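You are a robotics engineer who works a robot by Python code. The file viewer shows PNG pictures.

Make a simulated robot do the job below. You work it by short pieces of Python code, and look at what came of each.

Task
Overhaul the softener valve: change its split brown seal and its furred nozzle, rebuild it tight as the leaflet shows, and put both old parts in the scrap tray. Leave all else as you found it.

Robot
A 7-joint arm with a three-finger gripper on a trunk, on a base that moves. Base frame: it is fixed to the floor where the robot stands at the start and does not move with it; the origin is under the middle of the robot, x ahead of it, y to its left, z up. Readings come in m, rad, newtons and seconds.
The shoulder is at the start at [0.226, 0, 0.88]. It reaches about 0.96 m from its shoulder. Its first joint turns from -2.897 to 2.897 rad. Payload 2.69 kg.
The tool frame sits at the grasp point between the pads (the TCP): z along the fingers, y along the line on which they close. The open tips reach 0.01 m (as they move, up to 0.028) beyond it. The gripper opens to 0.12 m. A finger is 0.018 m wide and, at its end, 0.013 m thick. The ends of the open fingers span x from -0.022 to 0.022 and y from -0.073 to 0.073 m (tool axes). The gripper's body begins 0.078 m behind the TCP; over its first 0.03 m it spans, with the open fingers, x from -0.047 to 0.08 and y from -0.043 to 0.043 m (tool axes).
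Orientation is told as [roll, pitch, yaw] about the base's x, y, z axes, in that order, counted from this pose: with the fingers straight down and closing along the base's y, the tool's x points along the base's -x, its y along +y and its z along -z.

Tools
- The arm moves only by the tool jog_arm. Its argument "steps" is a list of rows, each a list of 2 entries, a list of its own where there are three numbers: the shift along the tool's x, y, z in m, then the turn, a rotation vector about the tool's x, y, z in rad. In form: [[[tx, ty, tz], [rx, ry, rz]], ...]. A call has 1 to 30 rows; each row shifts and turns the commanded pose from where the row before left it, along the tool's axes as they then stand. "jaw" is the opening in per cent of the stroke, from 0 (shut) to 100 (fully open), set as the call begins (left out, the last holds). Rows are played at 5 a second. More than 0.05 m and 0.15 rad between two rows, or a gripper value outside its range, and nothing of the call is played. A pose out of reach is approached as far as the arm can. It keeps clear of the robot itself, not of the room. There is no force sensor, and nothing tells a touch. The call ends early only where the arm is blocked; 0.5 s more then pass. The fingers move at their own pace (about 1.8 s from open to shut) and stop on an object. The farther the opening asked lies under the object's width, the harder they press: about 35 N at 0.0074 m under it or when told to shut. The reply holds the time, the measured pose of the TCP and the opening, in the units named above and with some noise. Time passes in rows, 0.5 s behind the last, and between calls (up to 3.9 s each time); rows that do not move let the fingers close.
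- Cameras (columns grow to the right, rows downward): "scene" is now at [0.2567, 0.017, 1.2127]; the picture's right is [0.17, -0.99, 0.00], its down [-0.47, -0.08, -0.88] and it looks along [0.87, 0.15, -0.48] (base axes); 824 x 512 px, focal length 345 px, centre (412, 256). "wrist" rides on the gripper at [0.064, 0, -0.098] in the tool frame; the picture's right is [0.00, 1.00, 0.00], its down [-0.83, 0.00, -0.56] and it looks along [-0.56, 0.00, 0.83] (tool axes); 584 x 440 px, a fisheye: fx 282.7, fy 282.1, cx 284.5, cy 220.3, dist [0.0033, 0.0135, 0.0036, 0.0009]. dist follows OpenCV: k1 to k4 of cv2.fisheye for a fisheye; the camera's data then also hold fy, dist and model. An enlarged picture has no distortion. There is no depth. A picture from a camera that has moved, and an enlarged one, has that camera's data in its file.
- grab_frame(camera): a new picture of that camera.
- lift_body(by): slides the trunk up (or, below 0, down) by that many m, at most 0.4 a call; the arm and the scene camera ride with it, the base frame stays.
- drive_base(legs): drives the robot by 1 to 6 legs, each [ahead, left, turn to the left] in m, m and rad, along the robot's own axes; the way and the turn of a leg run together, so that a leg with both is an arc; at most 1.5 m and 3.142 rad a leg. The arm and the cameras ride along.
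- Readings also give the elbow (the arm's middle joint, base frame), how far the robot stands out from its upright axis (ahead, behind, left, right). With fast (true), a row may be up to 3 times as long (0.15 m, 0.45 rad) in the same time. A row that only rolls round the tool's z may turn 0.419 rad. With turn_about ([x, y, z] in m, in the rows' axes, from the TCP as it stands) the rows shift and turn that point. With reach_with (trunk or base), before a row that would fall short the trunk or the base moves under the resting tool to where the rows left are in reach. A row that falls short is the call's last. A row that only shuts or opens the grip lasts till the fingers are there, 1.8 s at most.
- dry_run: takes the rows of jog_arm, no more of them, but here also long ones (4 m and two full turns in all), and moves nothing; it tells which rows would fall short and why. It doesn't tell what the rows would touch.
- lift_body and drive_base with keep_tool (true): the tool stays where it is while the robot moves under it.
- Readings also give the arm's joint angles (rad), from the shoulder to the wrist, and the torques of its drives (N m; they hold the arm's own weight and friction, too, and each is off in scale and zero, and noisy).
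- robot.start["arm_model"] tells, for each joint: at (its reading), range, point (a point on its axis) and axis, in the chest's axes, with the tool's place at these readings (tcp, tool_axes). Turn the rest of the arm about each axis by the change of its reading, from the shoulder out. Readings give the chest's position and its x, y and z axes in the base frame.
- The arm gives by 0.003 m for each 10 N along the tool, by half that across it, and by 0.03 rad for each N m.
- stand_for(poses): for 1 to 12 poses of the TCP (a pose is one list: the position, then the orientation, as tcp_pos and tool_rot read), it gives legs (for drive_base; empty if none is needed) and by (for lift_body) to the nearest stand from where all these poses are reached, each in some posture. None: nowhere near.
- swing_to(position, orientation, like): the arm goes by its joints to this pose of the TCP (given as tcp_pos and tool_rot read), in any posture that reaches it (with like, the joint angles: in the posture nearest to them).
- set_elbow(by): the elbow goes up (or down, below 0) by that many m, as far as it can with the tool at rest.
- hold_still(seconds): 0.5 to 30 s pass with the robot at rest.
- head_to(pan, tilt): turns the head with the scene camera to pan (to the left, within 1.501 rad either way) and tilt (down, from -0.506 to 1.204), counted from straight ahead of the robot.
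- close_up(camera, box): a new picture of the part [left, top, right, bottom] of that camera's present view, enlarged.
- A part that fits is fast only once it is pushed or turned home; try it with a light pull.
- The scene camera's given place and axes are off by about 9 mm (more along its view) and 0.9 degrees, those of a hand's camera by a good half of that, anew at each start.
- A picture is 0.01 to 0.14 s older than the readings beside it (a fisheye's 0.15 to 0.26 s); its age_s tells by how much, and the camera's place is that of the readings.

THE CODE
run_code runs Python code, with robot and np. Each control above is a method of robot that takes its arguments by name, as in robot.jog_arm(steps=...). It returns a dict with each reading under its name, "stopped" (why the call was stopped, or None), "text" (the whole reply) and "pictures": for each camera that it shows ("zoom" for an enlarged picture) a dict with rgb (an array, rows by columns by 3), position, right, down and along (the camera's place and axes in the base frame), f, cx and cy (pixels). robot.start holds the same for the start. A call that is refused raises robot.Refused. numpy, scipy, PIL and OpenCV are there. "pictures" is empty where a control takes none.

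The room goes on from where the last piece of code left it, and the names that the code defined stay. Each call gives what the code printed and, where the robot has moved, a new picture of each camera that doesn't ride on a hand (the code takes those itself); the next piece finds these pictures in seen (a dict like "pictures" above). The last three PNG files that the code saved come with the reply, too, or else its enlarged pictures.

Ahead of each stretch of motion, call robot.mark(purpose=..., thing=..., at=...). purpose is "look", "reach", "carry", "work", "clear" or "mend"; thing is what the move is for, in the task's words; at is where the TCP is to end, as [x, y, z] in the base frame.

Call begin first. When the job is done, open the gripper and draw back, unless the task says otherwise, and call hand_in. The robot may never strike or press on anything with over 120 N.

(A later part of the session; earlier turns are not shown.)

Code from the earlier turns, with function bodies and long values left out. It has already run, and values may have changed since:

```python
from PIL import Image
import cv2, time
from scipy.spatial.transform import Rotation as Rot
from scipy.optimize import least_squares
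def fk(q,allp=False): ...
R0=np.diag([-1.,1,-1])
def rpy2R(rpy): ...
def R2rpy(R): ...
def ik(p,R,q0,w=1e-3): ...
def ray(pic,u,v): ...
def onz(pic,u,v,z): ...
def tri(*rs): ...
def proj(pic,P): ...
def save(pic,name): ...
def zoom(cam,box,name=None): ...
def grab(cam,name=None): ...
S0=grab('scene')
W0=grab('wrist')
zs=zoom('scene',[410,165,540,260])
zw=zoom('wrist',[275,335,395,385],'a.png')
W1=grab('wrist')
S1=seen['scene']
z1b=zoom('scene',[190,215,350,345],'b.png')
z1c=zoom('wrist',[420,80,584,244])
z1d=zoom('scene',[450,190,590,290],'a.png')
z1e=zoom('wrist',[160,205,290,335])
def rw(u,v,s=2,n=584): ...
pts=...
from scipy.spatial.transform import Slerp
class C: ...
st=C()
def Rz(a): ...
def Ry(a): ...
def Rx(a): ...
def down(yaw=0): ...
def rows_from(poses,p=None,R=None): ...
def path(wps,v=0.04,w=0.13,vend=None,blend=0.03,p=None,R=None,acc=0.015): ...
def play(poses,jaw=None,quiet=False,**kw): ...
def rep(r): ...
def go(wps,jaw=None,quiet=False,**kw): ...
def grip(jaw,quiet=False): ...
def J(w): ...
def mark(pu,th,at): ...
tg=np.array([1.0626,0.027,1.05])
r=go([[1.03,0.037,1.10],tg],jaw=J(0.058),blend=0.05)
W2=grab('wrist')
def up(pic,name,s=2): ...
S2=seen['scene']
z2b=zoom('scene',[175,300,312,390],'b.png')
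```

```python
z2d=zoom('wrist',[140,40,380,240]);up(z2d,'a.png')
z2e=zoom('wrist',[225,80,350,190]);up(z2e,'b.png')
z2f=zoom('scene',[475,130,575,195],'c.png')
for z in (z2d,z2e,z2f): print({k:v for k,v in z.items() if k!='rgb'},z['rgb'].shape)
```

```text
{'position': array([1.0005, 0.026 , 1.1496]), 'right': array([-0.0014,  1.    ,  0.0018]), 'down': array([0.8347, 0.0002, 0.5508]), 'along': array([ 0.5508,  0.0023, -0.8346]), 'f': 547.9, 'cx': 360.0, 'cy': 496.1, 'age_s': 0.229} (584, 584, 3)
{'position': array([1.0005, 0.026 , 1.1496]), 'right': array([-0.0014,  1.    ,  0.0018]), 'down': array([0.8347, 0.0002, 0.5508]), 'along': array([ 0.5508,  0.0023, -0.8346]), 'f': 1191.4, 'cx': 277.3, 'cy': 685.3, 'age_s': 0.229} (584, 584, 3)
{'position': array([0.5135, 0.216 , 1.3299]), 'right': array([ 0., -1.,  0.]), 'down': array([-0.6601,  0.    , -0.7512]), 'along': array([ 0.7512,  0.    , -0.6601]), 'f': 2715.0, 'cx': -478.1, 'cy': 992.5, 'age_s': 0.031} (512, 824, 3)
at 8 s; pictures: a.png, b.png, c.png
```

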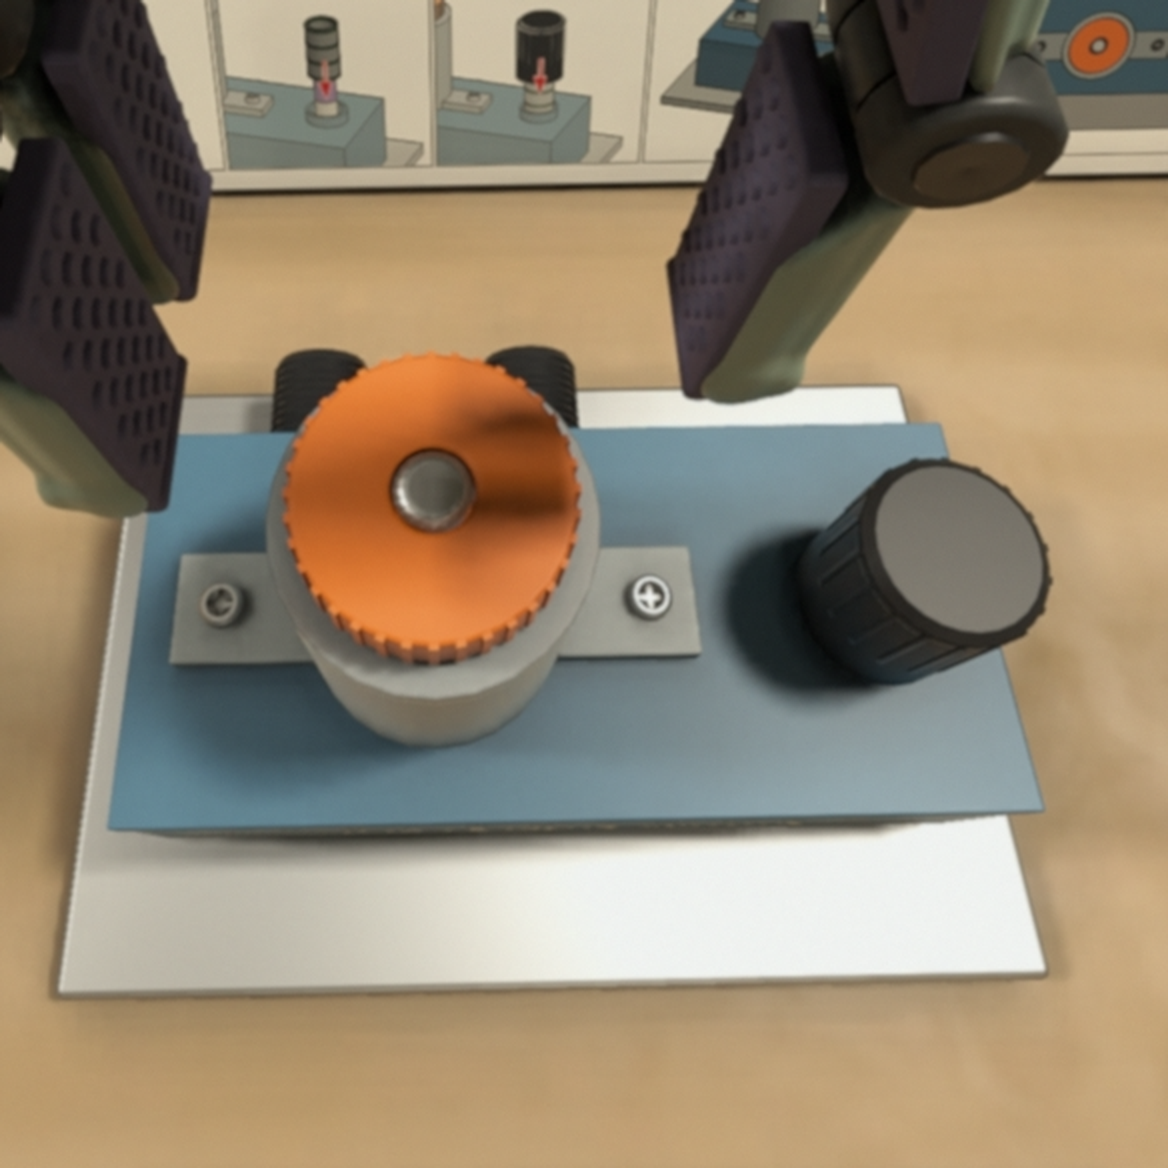

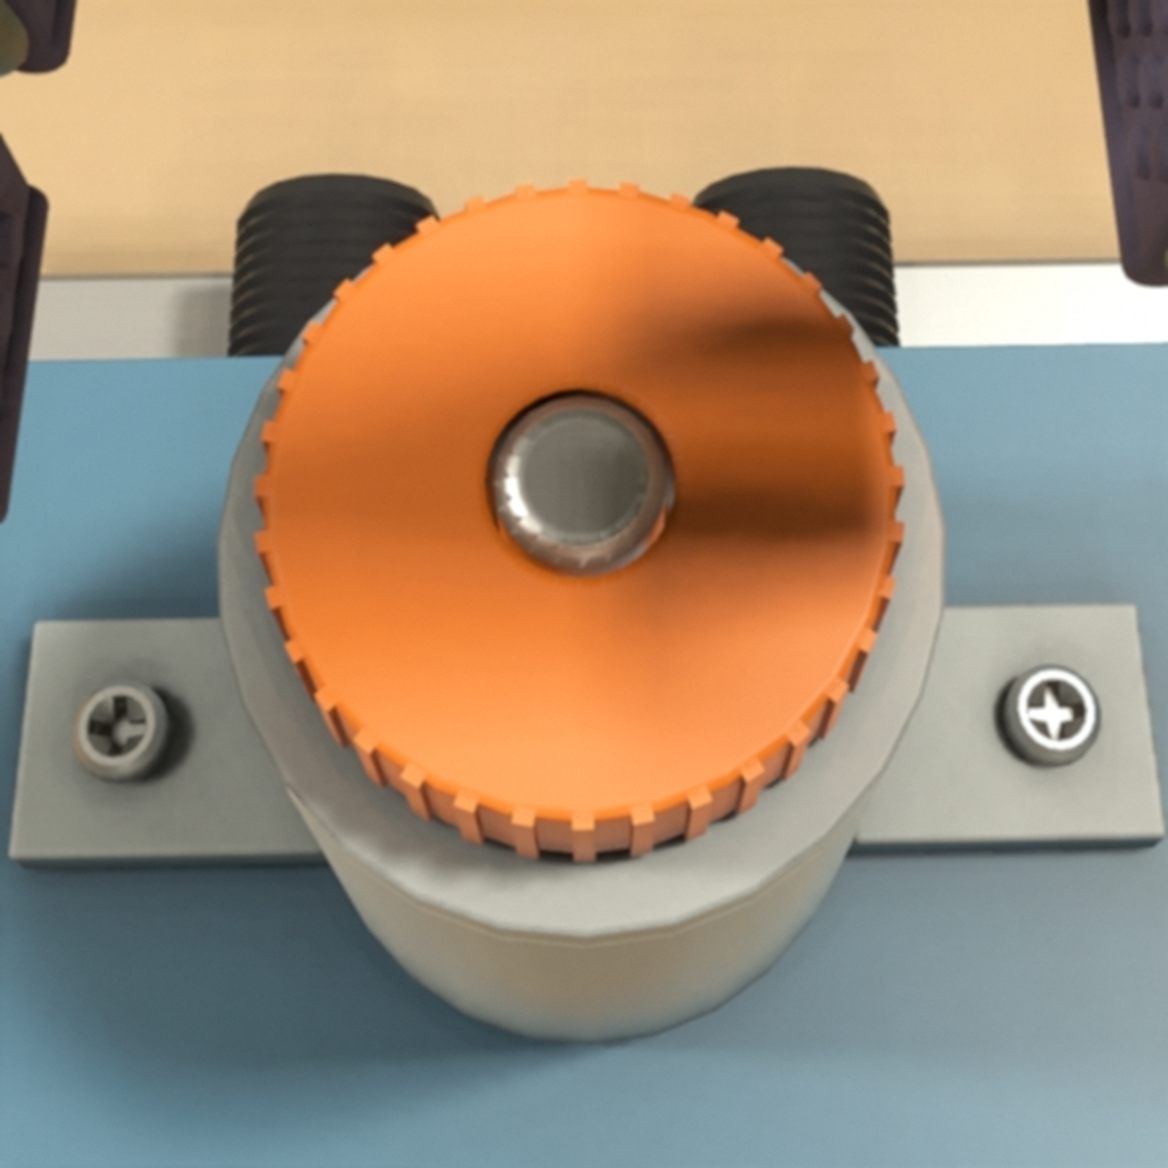

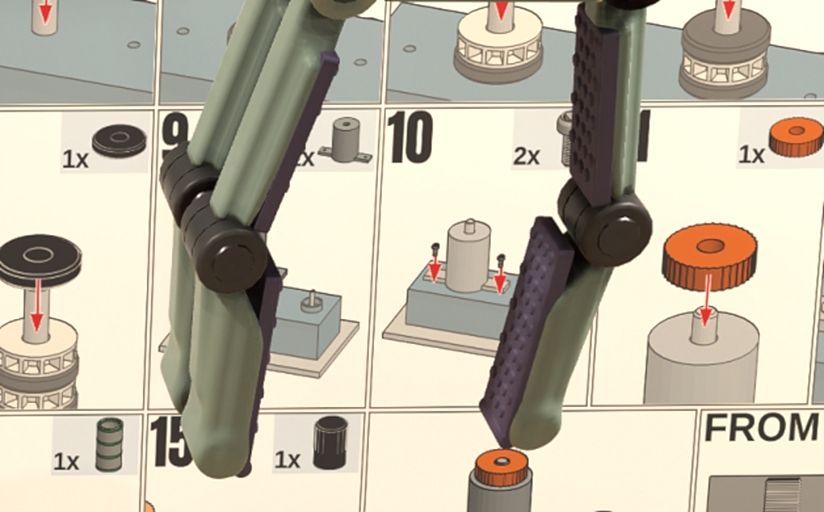

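```python
def camR(p):
    M=np.c_[p['right'],p['down'],p['along']];U,_,Vt=np.linalg.svd(M);return U@Vt
def corr(p,d):
    R=camR(p);q=dict(p);q['position']=np.array(p['position'])+R@d[:3];R=R@Rot.from_rotvec(d[3:]).as_matrix()
    q['right'],q['down'],q['along']=R[:,0],R[:,1],R[:,2];return q
obs=[]
for k,(a,b,c) in pts.items():
    if k=='plateFL': continue
    obs+= [(k,'s',z1d,a),(k,'w',z1e,rw(*b)),(k,'s',zs,c)]
obs+=[('rodtop','w',z2e,rw(584,475)),('scrL','w',z2e,rw(120,729)),('scrR','w',z2e,rw(1053,710)),('captop','w',z2d,rw(960,547)),
('bodyFL','w',z2d,rw(108,828)),('bodyFR','w',z2d,rw(1044,809)),('bodyBR','w',z2d,rw(941,423)),
('earLF','w',z2e,rw(9,858)),('earLB','w',z2e,rw(35,622)),('earRF','w',z2e,rw(1163,836)),('earRB','w',z2e,rw(1135,604)),
('earLF','w',z1e,rw(190,751)),('earLB','w',z1e,rw(187,673)),('earRF','w',z1e,rw(703,743)),('earRB','w',z1e,rw(687,668)),
('earLF','s',z1d,(208,271)),('earLB','s',z1d,(200,236)),('earRF','s',z1d,(491,268)),('earRB','s',z1d,(481,235)),
('plateFL','w',z2d,rw(58,992)),('plateFR','w',z2d,rw(1047,972)),('plateFL','w',z1e,rw(56,1115)),('plateFR','w',z1e,rw(1043,1105)),
('plateFL','s',z1d,(136,480)),('plateFR','s',z1d,(706,476)),('plateFL','s',zs,(137,425)),('plateFL','w',zw,(520,261)),('plateFR','w',zw,(35,262)),
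('holdA','s',z2b,(654,403)),('holdB','s',z2b,(467,404)),('holdA','w',z1c,rw(703,303)),('holdB','w',z1c,rw(636,303)),
('peg1','s',z2b,(191,411)),('peg1','w',z1c,rw(537,305)),('peg2','s',z2b,(303,181)),('peg2','w',z1c,rw(590,206)),
('tabR','s',S2,(820,455.5)),('tabR','s',S0,(692,364)),('tabR','w',W1,(583.5-1081/2,439.5-742/2))]
obs=[o for o in obs if sum(1 for x in obs if x[0]==o[0])>1]
def BA(obs,tw=None):
    names=sorted({o[0] for o in obs});X0=np.array([tri(*[ray(o[2],*o[3]) for o in obs if o[0]==n])[0] for n in names])
    def f(x):
        dw,ds=x[:6].copy(),x[6:12];X=x[12:].reshape(-1,3);res=[]
        for n,c,p,uv in obs:
            q=corr(p,dw if c=='w' else ds)
            res+=list((proj(q,X[names.index(n)])[0]-uv)/(0.7 if p['rgb'].shape[0]==584 else 1.0))
        res+=list((dw[:3]-(0 if tw is None else tw))/(0.003 if tw is None else 0.0003))+list(dw[3:]/0.007)+list(ds[:3]/0.007)+list(ds[3:]/0.012)
        return np.array(res)
    s=least_squares(f,np.r_[np.zeros(12),X0.ravel()],loss='soft_l1',x_scale=0.001)
    return s.x[:6],s.x[6:12],dict(zip(names,s.x[12:].reshape(-1,3))),s
DW,DS,X,s=BA(obs)
print(DW,DS);[print(k,v) for k,v in X.items()]
for o,r_ in zip(obs,s.fun[:2*len(obs)].reshape(-1,2)):
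    if abs(r_).max()>1.3: print(o[0],o[1],r_)
# given mount
Ms=[(W0,robot.start),(W1,dict(tcp_pos=[0.7864,0.1168,1.1756],tool_rot=[0,0.001,0])),(W2,st.last)]
for p,r_ in Ms:
    R=rpy2R(r_['tool_rot']);print(R.T@(p['position']-np.array(r_['tcp_pos'])),(R.T@camR(p)).ravel())
```

```text
[-0.0001  0.0012  0.0009  0.0117 -0.0093  0.0043] [-0.003   0.0006 -0.0071  0.0032  0.0027 -0.0013]
bodyBL [1.0901 0.0924 0.8989]
bodyFL [1.0109 0.0916 0.8984]
bodyFR [ 1.0127 -0.0935  0.8988]
captop [ 1.0525 -0.0682  0.9441]
earLB [1.0617 0.0821 0.9047]
earLF [1.0401 0.0821 0.904 ]
earRB [ 1.0627 -0.028   0.9049]
earRF [ 1.0411 -0.0278  0.9052]
holdA [0.7882 0.4091 0.8568]
holdB [0.7885 0.4594 0.8559]
peg1 [0.7874 0.5334 0.8542]
peg2 [0.8624 0.5341 0.8541]
plateFL [0.9817 0.1108 0.8489]
plateFR [ 0.9837 -0.1085  0.8492]
rodtop [1.0519 0.0269 0.9845]
scrL [1.0509 0.072  0.908 ]
scrR [ 1.052  -0.0181  0.9081]
tabR [ 0.6779 -0.3238  0.8379]
rodtop s [ 1.4459 -0.3164]
scrL s [ 1.36   -0.1958]
captop w [-2.694  -2.0296]
captop s [ 1.5976 -1.2734]
bodyFL s [2.878  0.1138]
captop w [4.0863 0.1105]
earRB s [-4.9688 -0.1616]
[ 0.0631 -0.0012 -0.1003] [ 0.0042 -0.8311 -0.5561  1.      0.0032  0.0029 -0.0006 -0.5562  0.8311]
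[ 0.063   0.0002 -0.0988] [ 0.0041 -0.8305 -0.5569  1.      0.0034  0.0023 -0.     -0.5569  0.8306]
[ 0.0631  0.0012 -0.0972] [ 0.0044 -0.8313 -0.5558  1.      0.0044  0.0014  0.0012 -0.5558  0.8313]
at 8 s; pictures: none, as the robot has not moved
```

```python
MR=Rot.from_matrix([rpy2R(r_['tool_rot']).T@camR(p) for p,r_ in Ms]).mean().as_matrix()
MT=np.array([0.0635,0.0,-0.0985])
def toolpose(p):
    R=camR(p)@MR.T; return np.array(p['position'])-R@MT,R
fp=[(211,176),(195,298),(186,360),(167,508),(668,264),(686,396)]
q=corr(z2d,DW);tp,tR=toolpose(z2d)
def f(x):
    a,b,c=x[:3];P=np.array([[-a,.029,0],[-b,.029,0],[b,.029,0],[a,.029,0],[-c,-.029,0],[c,-.029,0]])+x[3:6]
    return (proj(q,tp+P@tR.T)-np.array([rw(*u) for u in fp])).ravel()
s=least_squares(f,[0.022,0.004,0.009,0,0,0.025],x_scale=0.001);print(s.x,s.fun)
# scene check
qs=corr(z2f,DS)
a,b,c=s.x[:3];P=np.array([[a,.029,0],[-c,-.029,0],[c,-.029,0]])+s.x[3:6]
print(proj(qs,tp+P@tR.T),tp)
zf=zoom('wrist',[190,130,400,290]);up(zf,'a.png')
```

```text
[0.0214 0.004  0.0086 0.0058 0.0005 0.0212] [-0.0582 -0.5476  0.0449  0.2605 -0.2738  0.201   0.2613 -0.3414 -0.1931  0.2498  0.1804  0.1709]
[[256.2554 457.5381]
 [482.7963 392.6598]
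 [503.3403 430.0651]] [1.0633 0.026  1.0507]
at 8 s; pictures: a.png
```

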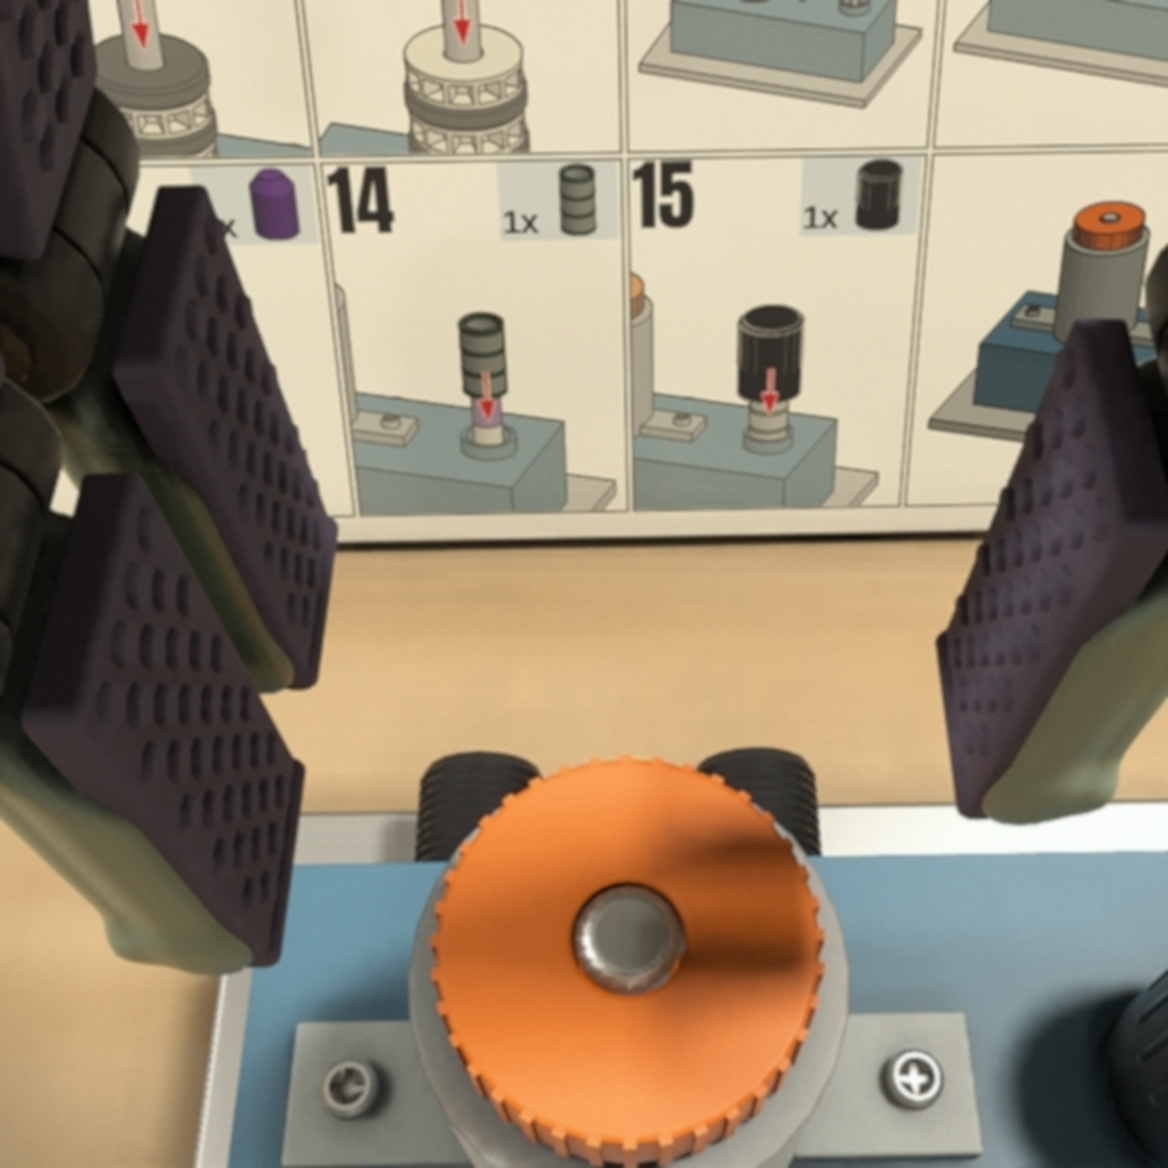

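```python
# tool-fixed observations: (name, cam, pic, uv, toolpose)
T2=toolpose(W2)
fobs=[(i,'w',z2d,rw(*u),T2) for i,u in enumerate(fp)]+[(3,'s',z2f,(250,473),T2),(4,'s',z2f,(480,408),T2),(5,'s',z2f,(503,446),T2)]
obs=[o for o in obs if not(o[0]=='captop' or (o[0]=='earRB' and o[1]=='s'))]
def BA(obs,fobs,show=True):
    names=sorted({o[0] for o in obs});X0=np.array([tri(*[ray(o[2],*o[3]) for o in obs if o[0]==n])[0] for n in names])
    pics={id(o[2]):(o[1],o[2]) for o in obs}; pics.update({id(o[2]):(o[1],o[2]) for o in fobs})
    def f(x):
        dw,ds=x[:6],x[6:12];a,b,c,h,zt=x[12:17];X=x[17:].reshape(-1,3);res=[]
        Q={k:corr(p,dw if c_=='w' else ds) for k,(c_,p) in pics.items()}
        for n,c_,p,uv in obs:
            res+=list((proj(Q[id(p)],X[names.index(n)])[0]-uv)/(0.8 if p['rgb'].shape[0]==584 else 1.2))
        P=np.array([[-a,h,zt],[-b,h,zt],[b,h,zt],[a,h,zt],[-c,-h,zt],[c,-h,zt]])
        for i,c_,p,uv,T in fobs:
            res+=list((proj(Q[id(p)],T[0]+T[1]@P[i])[0]-uv)/(0.7 if c_=='w' else 2))
        res+=list(dw[:3]/0.004)+list(dw[3:]/0.007)+list(ds[:3]/0.007)+list(ds[3:]/0.012)+[(a-0.022)/0.0005,(c-0.009)/0.0005,(h-0.029)/0.0007,(zt-0.026)/0.002]
        return np.array(res)
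    s=least_squares(f,np.r_[np.zeros(12),0.022,0.004,0.009,0.029,0.026,X0.ravel()],loss='soft_l1',x_scale=0.001)
    X=dict(zip(names,s.x[17:].reshape(-1,3)))
    if show:
        print(s.x[:6],s.x[6:12],s.x[12:17]);[print(k,v) for k,v in X.items()]
        for o,r_ in zip(obs+fobs,s.fun[:2*len(obs+fobs)].reshape(-1,2)):
            if abs(r_).max()>1.5: print('res',o[0],o[1],r_)
    return s.x[:6],s.x[6:12],X,s
DW,DS,X,s=BA(obs,fobs)
```

```text
[-0.0006  0.0043  0.0027  0.0118 -0.0093  0.0041] [-0.0042 -0.0042 -0.0036 -0.0004  0.0055 -0.0019] [0.0223 0.0042 0.009  0.0301 0.0257]
bodyBL [1.0939 0.0919 0.8987]
bodyFL [1.0145 0.0911 0.8986]
bodyFR [ 1.0163 -0.094   0.8992]
earLB [1.0653 0.0816 0.9048]
earLF [1.0436 0.0816 0.9041]
earRB [ 1.0663 -0.0284  0.9052]
earRF [ 1.0446 -0.0283  0.9054]
holdA [0.7918 0.4081 0.8582]
holdB [0.792  0.4582 0.8574]
peg1 [0.7908 0.5317 0.8559]
peg2 [0.8653 0.5321 0.8557]
plateFL [0.9852 0.1103 0.8492]
plateFR [ 0.9872 -0.1091  0.8495]
rodtop [1.0555 0.0264 0.9848]
scrL [1.0545 0.0715 0.9081]
scrR [ 1.0556 -0.0186  0.9083]
tabR [ 0.6811 -0.3238  0.8398]
res rodtop s [ 1.7233 -0.2722]
res bodyFL s [2.2679 0.1129]
at 8 s; pictures: none, as the robot has not moved
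```

```python
from scipy.ndimage import map_coordinates, gaussian_filter
def cp(p): return corr(p,DW if (p['rgb'].shape[1]==584) else DS)
def isw(p): return p['rgb'].shape[1]==584
def circ(c,r,n=(0,0,1),a=None):
    n=np.array(n,float);n/=np.linalg.norm(n);e1=np.array([1.,0,0])-n*n[0]
    if np.linalg.norm(e1)<0.3: e1=np.array([0,1.,0])-n*n[1]
    e1/=np.linalg.norm(e1);e2=np.cross(n,e1)
    a=np.linspace(0,2*np.pi,73) if a is None else a
    return np.array(c)+r*(np.cos(a)[:,None]*e1+np.sin(a)[:,None]*e2)
def show(p,name,curves=(),points=(),s=None,raw=None):
    q=cp(p);s=(2 if isw(p) else 1.5) if s is None else s
    im=cv2.resize(p['rgb'],None,fx=s,fy=s,interpolation=cv2.INTER_CUBIC).copy()
    cols=[(255,0,0),(0,255,0),(0,200,255),(255,0,255),(255,255,0)]
    for i,c in enumerate(curves):
        uv=(proj(q,c)+0.5)*s-0.5
        cv2.polylines(im,[np.round(uv*16).astype(np.int32)],False,cols[i%5],1,cv2.LINE_AA,4)
    for i,c in enumerate(points):
        uv=(proj(q,c)[0]+0.5)*s-0.5; cv2.drawMarker(im,tuple(int(round(x)) for x in uv),cols[i%5],cv2.MARKER_CROSS,14,1)
    if raw is not None:
        for uv in raw: cv2.circle(im,tuple(int(round(x)) for x in (uv+0.5)*s-0.5),1,(255,255,0),-1)
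    if isw(p): im=im[::-1,::-1]
    Image.fromarray(np.ascontiguousarray(im)).save(name)
def edges(p,c,r,n=(0,0,1),arcs=((0,360),),win=6,sign=0,step=4,sig=0.8):
    q=cp(p);a=np.radians(np.concatenate([np.arange(x,y,step) for x,y in arcs]))
    uv=proj(q,circ(c,r,n,a));t=proj(q,circ(c,r,n,a+0.01))-uv;t/=np.linalg.norm(t,axis=1)[:,None];nn=np.c_[t[:,1],-t[:,0]]
    o=proj(q,circ(c,r*1.05,n,a))-uv;nn*=np.sign((nn*o).sum(1))[:,None]
    im=gaussian_filter(p['rgb'].astype(float),(sig,sig,0));ss=np.arange(-win,win+.01,0.25);out=[]
    for u,d in zip(uv,nn):
        P=u+ss[:,None]*d
        if P.min()<1 or P[:,0].max()>im.shape[1]-2 or P[:,1].max()>im.shape[0]-2: continue
        v=np.stack([map_coordinates(im[:,:,k],[P[:,1],P[:,0]],order=1) for k in range(3)],1)
        g=gaussian_filter(np.gradient(v,axis=0),(2,0))
        m=np.linalg.norm(g,axis=1) if sign==0 else sign*g.sum(1)
        i=m.argmax()
        if 0<i<len(ss)-1 and m[i]>0.5: out.append(P[i])
    return np.array(out)
def rays(p,uv):
    q=cp(p);return q['position'],np.array([ray(q,*u)[1] for u in uv])
def fitc(E,c,r,n=(0,0,1),free='xyr'):
    """E: list of (pic,uv). returns c,r,rms(mm)"""
    n=np.array(n,float);RS=[rays(p,uv) for p,uv in E];x0=np.r_[c,r].astype(float);idx=['xyzr'.index(k) for k in free]
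    def f(y):
        x=x0.copy();x[idx]=y;res=[]
        for o,D in RS:
            P=o+D*(((x[:3]-o)@n)/(D@n))[:,None];res.append(np.linalg.norm(P-x[:3],axis=1)-x[3])
        return np.concatenate(res)*1e3
    s=least_squares(f,x0[idx],loss='cauchy',f_scale=0.12,x_scale=1e-3);x=x0.copy();x[idx]=s.x
    return x[:3],x[3],float(np.median(abs(s.fun)))
def meas(ps,c,r,n=(0,0,1),free='xyr',arcs=((0,360),),wins=(10,5,3),sign=0):
    ps=ps if isinstance(ps,list) else [ps]
    for w in wins:
        E=[(p,edges(p,c,r,n,arcs,w,sign)) for p in ps];c,r,e=fitc(E,c,r,n,free)
    return c,r,e
ROD=X['rodtop'].copy()
print('wheel',meas([z2e,z1e],[ROD[0],ROD[1],0.984],0.0195,free='xyzr',wins=(6,4,3)))
print('cover top',meas([z2e,z1e],[ROD[0],ROD[1],0.971],0.0235,free='zr',arcs=((100,260),),wins=(6,4,3)))
print('cap',meas([z2d,z1e],[1.056,-0.0685,0.944],0.0145,free='xyzr',wins=(5,3,3)))
cs=[circ([ROD[0],ROD[1],z],r) for z,r in [(0.984,0.02),(0.972,0.02),(0.971,0.024),(0.8988,0.024)]]+[circ([1.056,-0.0685,0.944],0.0155)]
show(z1d,'a.png',cs);show(z1e,'b.png',cs);show(z2e,'c.png',cs)
```

```text
wheel (array([1.0521, 0.0275, 0.9874]), np.float64(0.022078068038096033), 0.13085276752536867)
cover top (array([1.0555, 0.0264, 0.971 ]), np.float64(0.022487896641362325), 0.19213413561763176)
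cap (array([ 1.0561, -0.0691,  0.9451]), np.float64(0.014759715932070698), 0.08804894281759339)
at 8 s; pictures: a.png, b.png, c.png
```

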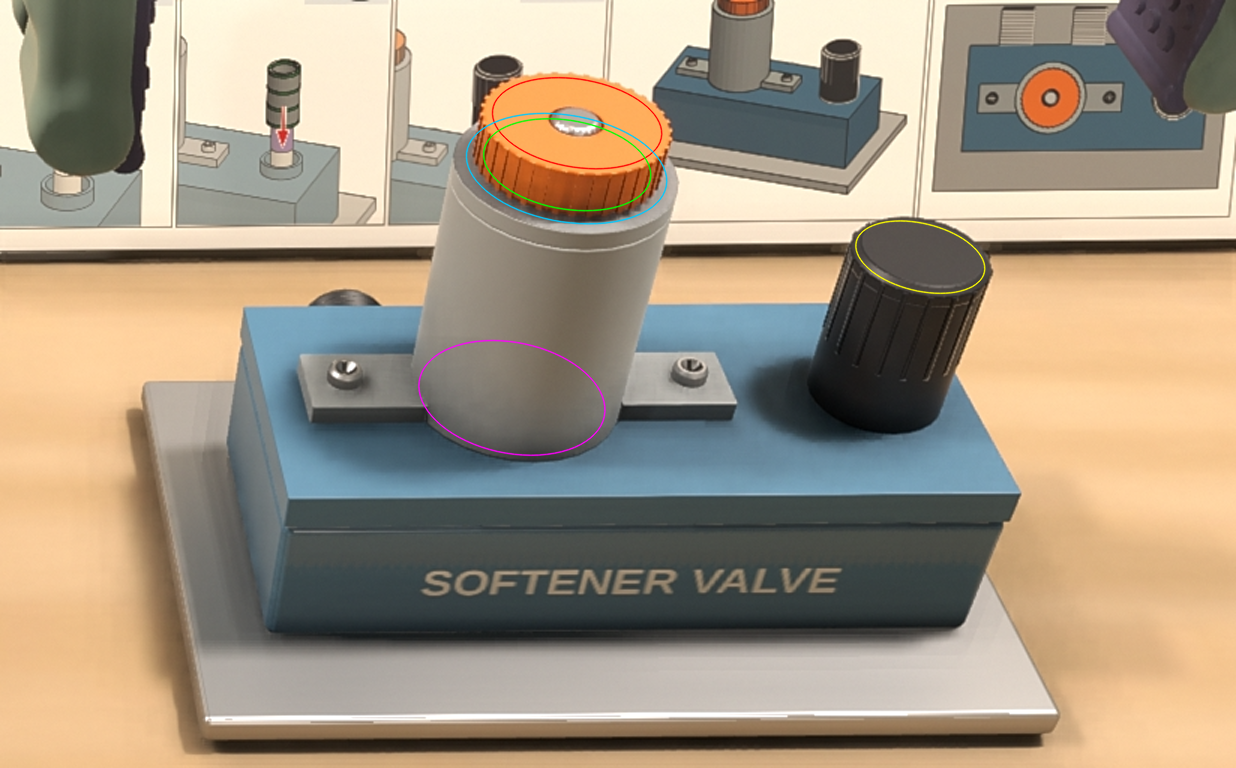

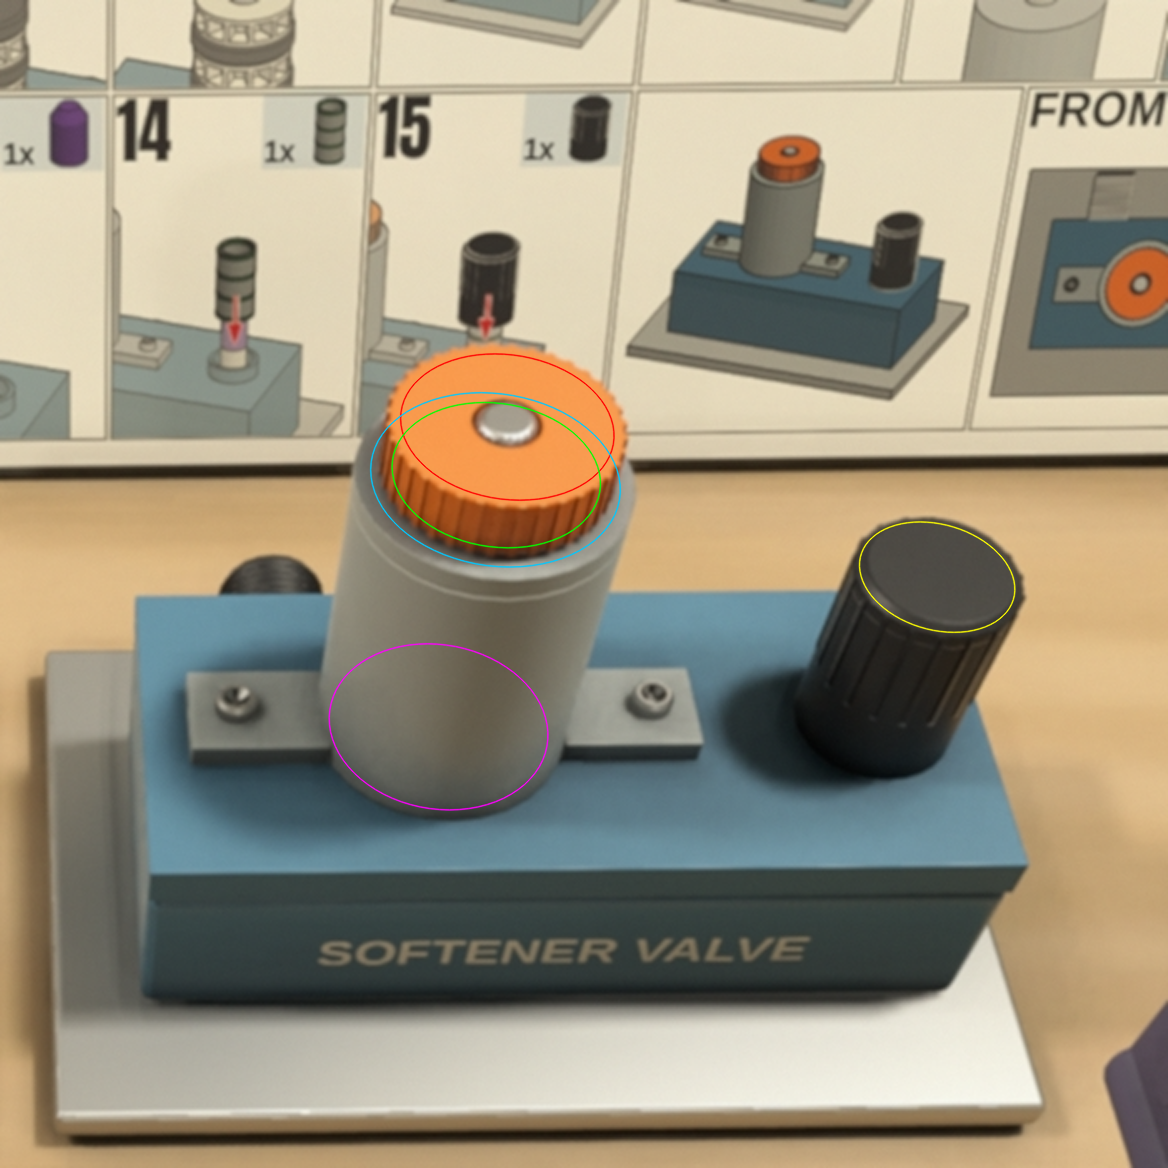

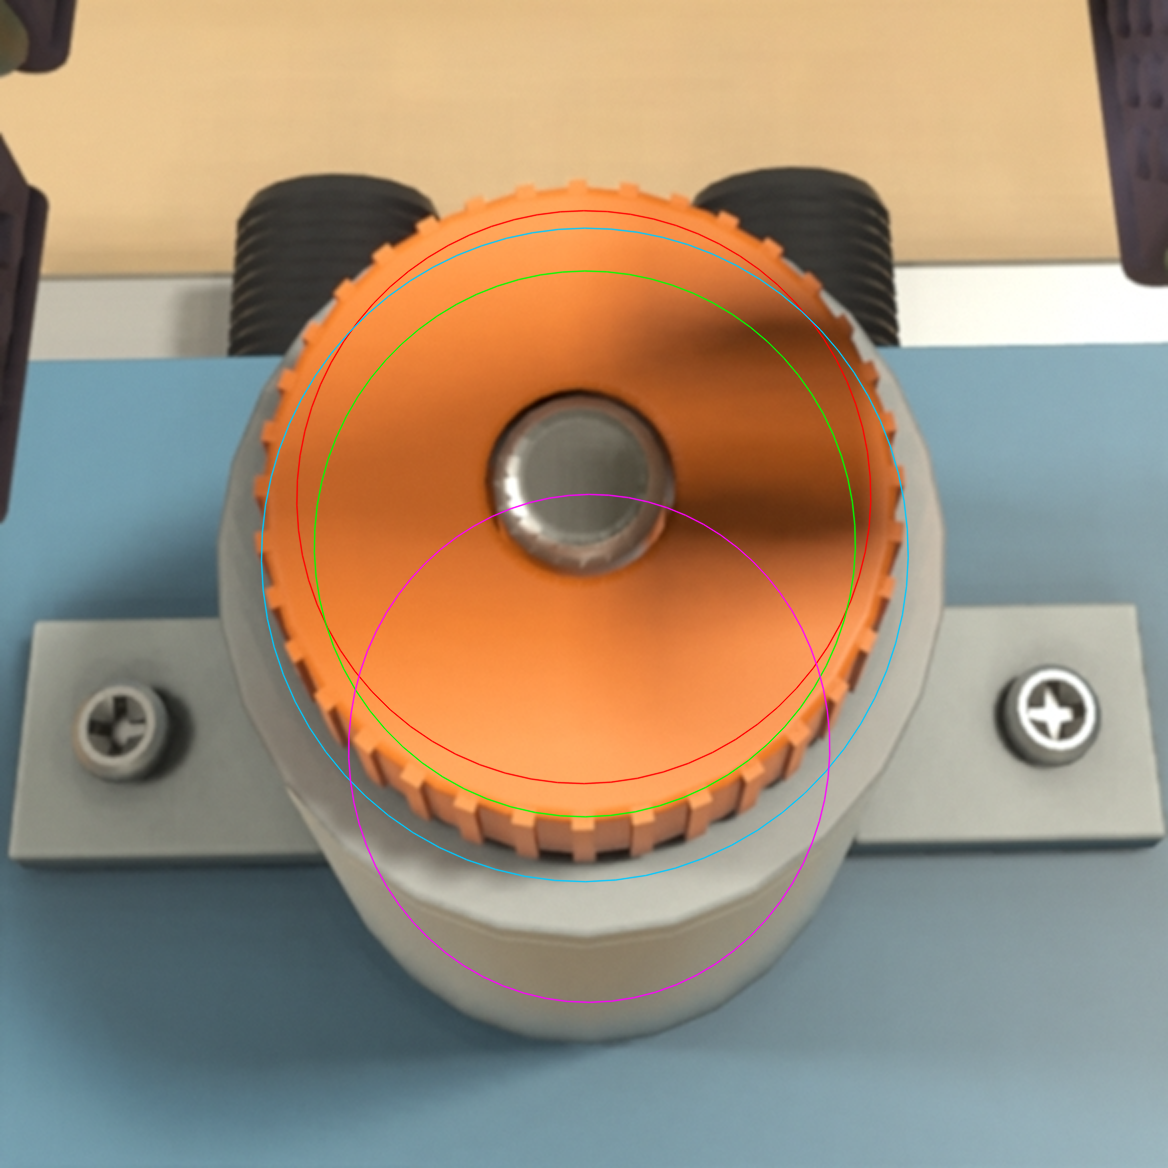

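```python
def tstate(name=None):
    p=grab('wrist');tp,tR=toolpose(p)
    print('cam-tool',tp,'err mm',np.round((tp-st.p)*1e3,2),'rot err mrad',np.round(Rot.from_matrix(tR@st.R.T).as_rotvec()*1e3,1))
    if name: up(p,name)
    return tp,tR
def zat(cam,P,half,name=None):
    p=grab(cam);q=corr(p,DW if cam=='wrist' else DS);uv=proj(q,P)[0];d=np.linalg.norm(np.array(P)-q['position']);h=half/d*p['f']
    H,W=p['rgb'].shape[:2]
    k=1.0 if cam=='wrist' else 824/512
    box=[max(0,uv[0]-h*k),max(0,uv[1]-h),min(W,uv[0]+h*k),min(H,uv[1]+h)]
    z=zoom(cam,box)
    if name: (up(z,name) if cam=='wrist' else save(z,name))
    return z
tg=np.array([1.0550,0.0270,1.000])
mark('reach','orange wheel',tg)
r=go([[1.055,0.027,1.03],tg],v=0.02)
tstate()
z3=zat('wrist',ROD,0.04,'a.png');z3s=zat('scene',ROD,0.045,'b.png')
```

```text
t 9.8 cmd [1.055 0.027 1.   ] err mm [ 0.  -1.4  0.3] rot err [ 0.     0.003 -0.001] w 0.058 
   q [-0.305, 1.904, 1.44, 1.185, 1.3, 1.813, 2.208] tau [0.29, 21.37, -8.87, -2.2, -0.17, 0.19, -0.08]
cam-tool [1.0555 0.0251 0.9989] err mm [ 0.53 -1.87 -1.06] rot err mrad [ 2.   5.8 -2.6]
at 10 s; pictures: scene, a.png, b.png
```

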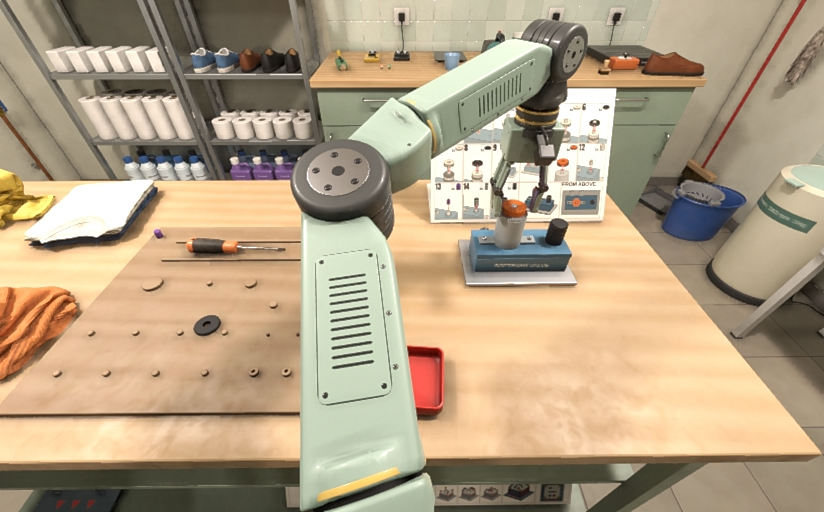

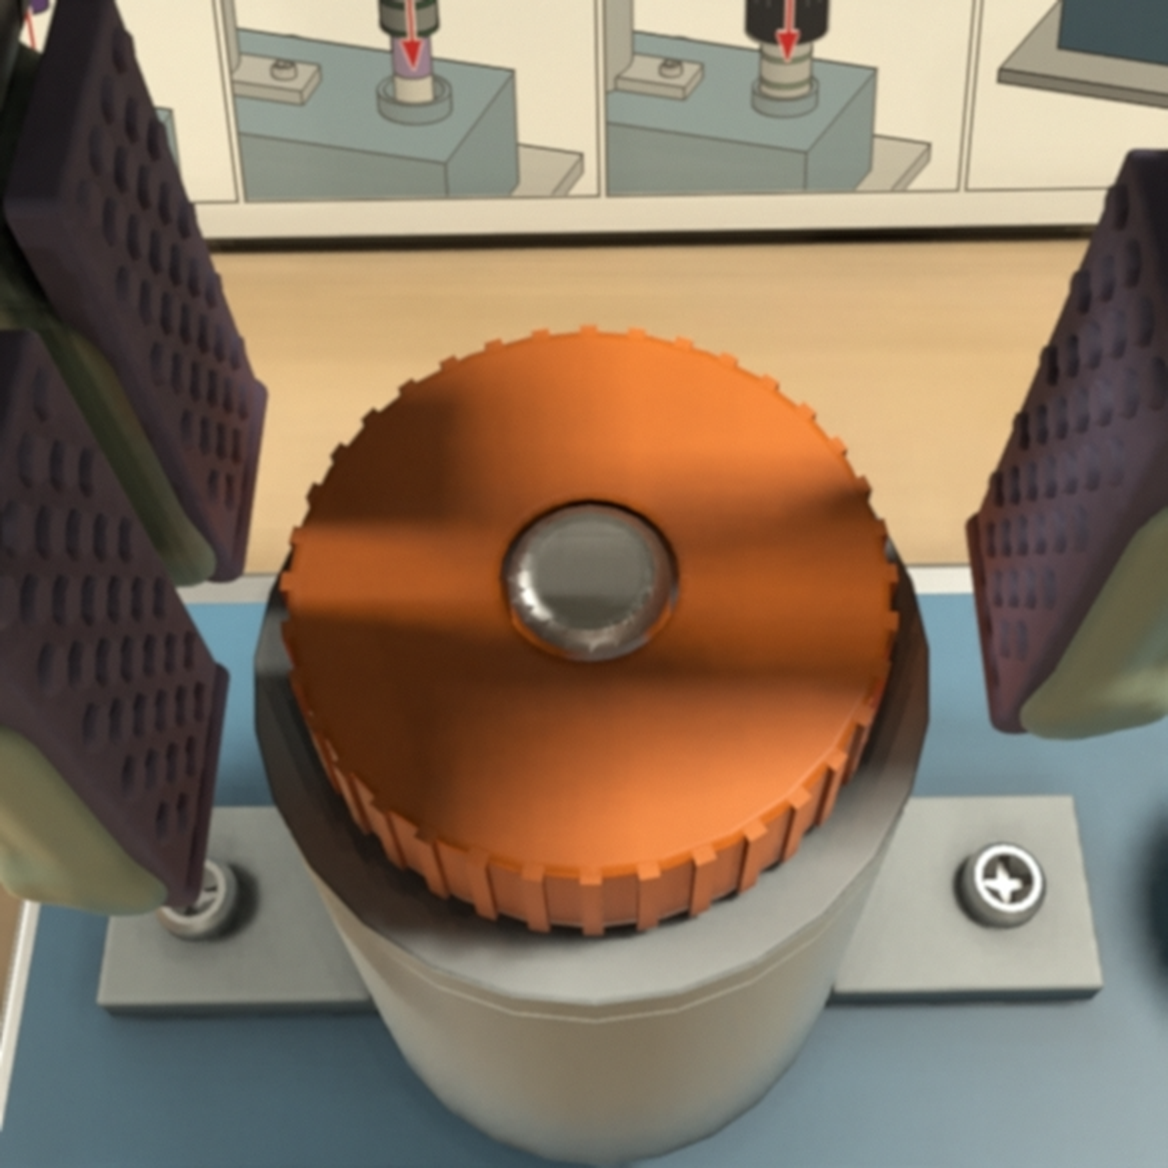

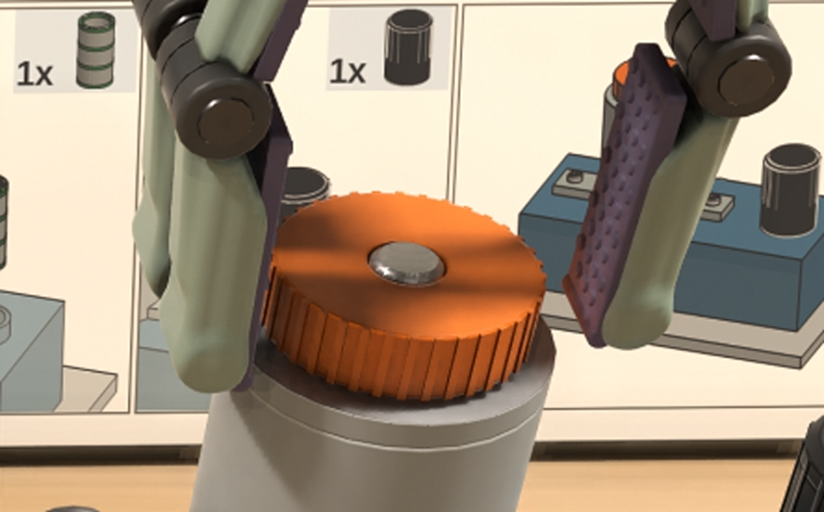

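```python
for z in (z1e,z2e,z3):
    print(meas(z,[ROD[0],ROD[1],0.984],0.022,free='xyr',wins=(6,4,3),arcs=((-100,100),)), meas(z,[ROD[0],ROD[1],0.984],0.0063,free='xyr',wins=(4,3),sign=1))
for n,u in [('rodtop',(592,571)),('scrR',(1005,880)),('earLF',(97,1003)),('earRF',(1102,989)),('earRB',(1073,796))]:
    print(n,X[n],onz(cp(z3),*rw(*u),X[n][2]))
    obs.append((n,'w',z3,rw(*u)))
DW,DS,X,s=BA(obs,fobs)
```

```text
(array([1.0558, 0.0264, 0.984 ]), np.float64(0.02247689021351741), 0.13863542537758886) (array([1.056 , 0.0263, 0.984 ]), np.float64(0.0067988038316955735), 0.08067046236097516)
(array([1.0554, 0.0267, 0.984 ]), np.float64(0.022063145795306507), 0.041727277441512556) (array([1.0556, 0.0268, 0.984 ]), np.float64(0.006416561821507674), 0.07068399430484743)
(array([1.0541, 0.0266, 0.984 ]), np.float64(0.022460452041251144), 0.03874803983769208) (array([1.0541, 0.0267, 0.984 ]), np.float64(0.00675374305581935), 0.018609162752411968)
rodtop [1.0555 0.0264 0.9848] [1.0543 0.0265 0.9848]
scrR [ 1.0556 -0.0186  0.9083] [ 1.0536 -0.0189  0.9083]
earLF [1.0436 0.0816 0.9041] [1.0418 0.0823 0.9041]
earRF [ 1.0446 -0.0283  0.9054] [ 1.0423 -0.0288  0.9054]
earRB [ 1.0663 -0.0284  0.9052] [ 1.0644 -0.0289  0.9052]
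[-0.0006  0.005   0.0012  0.0163 -0.009   0.0038] [-0.0061 -0.0033 -0.0068 -0.0011  0.0072 -0.0022] [0.0226 0.0043 0.0091 0.0306 0.0262]
bodyBL [1.0926 0.092  0.8981]
bodyFL [1.0131 0.0914 0.8982]
bodyFR [ 1.015  -0.0946  0.8988]
earLB [1.0643 0.082  0.9043]
earLF [1.0418 0.0819 0.9043]
earRB [ 1.0654 -0.0291  0.9041]
earRF [ 1.0434 -0.0289  0.9048]
holdA [0.7899 0.4099 0.857 ]
holdB [0.79   0.4601 0.8564]
peg1 [0.7887 0.5337 0.8552]
peg2 [0.8636 0.5342 0.8547]
plateFL [0.9835 0.1106 0.8487]
plateFR [ 0.9855 -0.1096  0.849 ]
rodtop [1.055  0.0264 0.984 ]
scrL [1.0535 0.0718 0.9075]
scrR [ 1.0545 -0.0191  0.9076]
tabR [ 0.6783 -0.3248  0.8399]
res rodtop s [1.7814 0.0471]
res bodyFL s [ 2.2751 -0.0074]
res bodyFR w [ 1.6688 -0.6278]
res earLF w [ 0.8919 -4.4981]
res plateFR w [-2.385   0.7843]
res rodtop w [-0.4429  3.5564]
res scrR w [2.9782 7.732 ]
res earLF w [-4.7432  5.034 ]
res earRF w [4.0632 9.9242]
res earRB w [3.577  6.5349]
res 3 s [-2.3219  0.2414]
at 10 s; pictures: none, as the robot has not moved
```

```python
z4=zat('wrist',ROD,0.04)
print({k:v for k,v in z3.items() if k!='rgb'});print({k:v for k,v in z4.items() if k!='rgb'})
for z in (z3,z4,zat('wrist',ROD,0.03),zat('wrist',ROD+[0.01,0.01,0],0.06)):
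    print(z['f'],meas(z,[ROD[0]-0.001,ROD[1],0.984],0.0067,free='xyr',wins=(4,3),sign=1))
print(S1['position'],S2['position'],z3s['position'],S1['along'],z3s['along'])
print(cv2.phaseCorrelate(z3['rgb'].mean(2),z4['rgb'].mean(2)))
print(cv2.phaseCorrelate(z1d['rgb'].mean(2)[250:],zoom('scene',[450,190,590,290])['rgb'].mean(2)[250:]))
```

```text
{'position': array([0.9926, 0.0251, 1.0978]), 'right': array([-0.0017,  1.    ,  0.0018]), 'down': array([0.8342, 0.0003, 0.5515]), 'along': array([ 0.5515,  0.0024, -0.8342]), 'f': 843.4, 'cx': 268.8, 'cy': 389.8, 'age_s': 0.207}
{'position': array([0.9926, 0.0251, 1.0978]), 'right': array([-0.0017,  1.    ,  0.0018]), 'down': array([0.8342, 0.0003, 0.5515]), 'along': array([ 0.5515,  0.0024, -0.8342]), 'f': 859.6, 'cx': 270.5, 'cy': 391.3, 'age_s': 0.207}
843.4 (array([1.0544, 0.0268, 0.984 ]), np.float64(0.006545866289960989), 0.09131050498825156)
859.6 (array([1.0544, 0.0267, 0.984 ]), np.float64(0.006534879291946719), 0.08011554755699493)
1186.0 (array([1.0543, 0.0266, 0.984 ]), np.float64(0.006611541117302878), 0.06765660859344921)
543.0 (array([1.054 , 0.0267, 0.984 ]), np.float64(0.006893369619165553), 0.015447284430383356)
[0.5134 0.2161 1.3303] [0.5135 0.216  1.3299] [0.5134 0.2161 1.3299] [ 0.7513  0.     -0.6599] [ 0.7513  0.     -0.66  ]
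((-1.1749970743923654, -1.2439802173551016), 0.17468007723222012)
((0.11313047795937337, -0.8120071584406503), 0.9418311010265851)
at 10 s; pictures: 047_zoom.png, 049_zoom.png, 050_zoom.png
```

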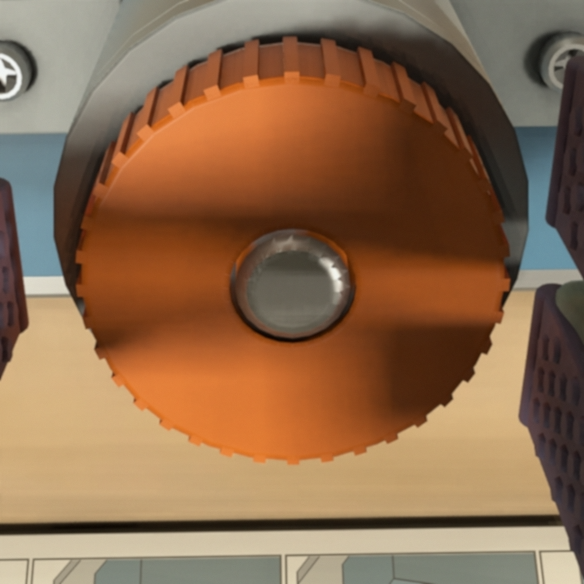

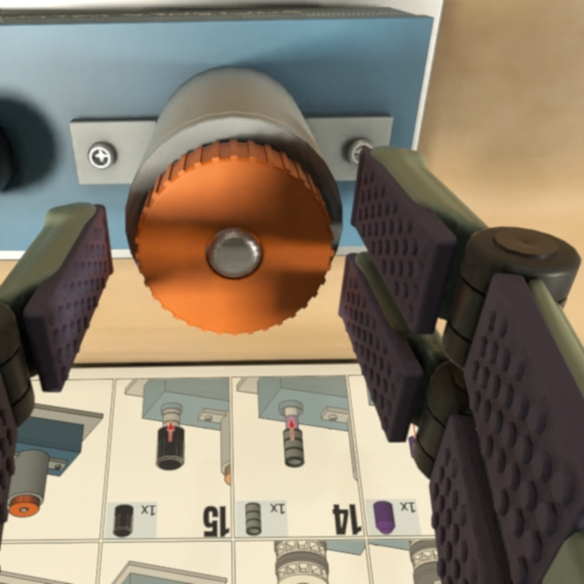

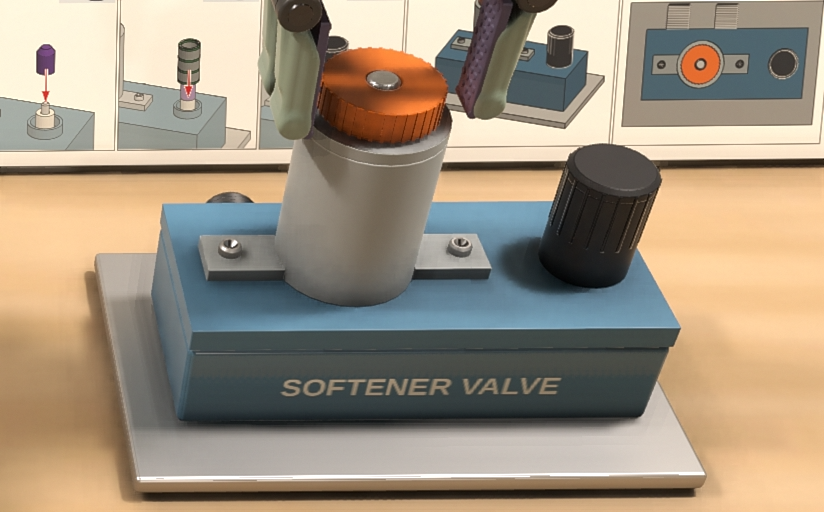

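```python
def go(wps,jaw=None,quiet=False,settle=1,**kw):
    ps=path(wps,**kw);return play(ps+[ps[-1]]*settle,jaw,quiet)
r=play([(st.p+[-0.001,0.0015,0.0005],st.R)]*4,jaw=J(0.036))
tstate()
z5=zat('wrist',ROD,0.045,'a.png');z5s=zat('scene',ROD,0.045,'b.png')
print(meas(z5,[ROD[0]-0.001,ROD[1],0.984],0.0067,free='xyr',wins=(4,3),sign=1))
```

```text
t 10.9 cmd [1.054  0.0285 1.0005] err mm [-0.6 -2.3  1.3] rot err [-0.002  0.003  0.002] w 0.0422 
   q [-0.314, 1.906, 1.435, 1.199, 1.297, 1.812, 2.199] tau [-1.85, 20.75, -8.68, -2.37, 0.16, 0.67, -0.04]
cam-tool [1.0543 0.0266 1.0014] err mm [ 0.27 -1.86  0.89] rot err mrad [-2.   3.3  0.7]
(array([1.0552, 0.0275, 0.984 ]), np.float64(0.0070619787562386125), 0.05701093399186749)
at 11 s; pictures: scene, a.png, b.png
```

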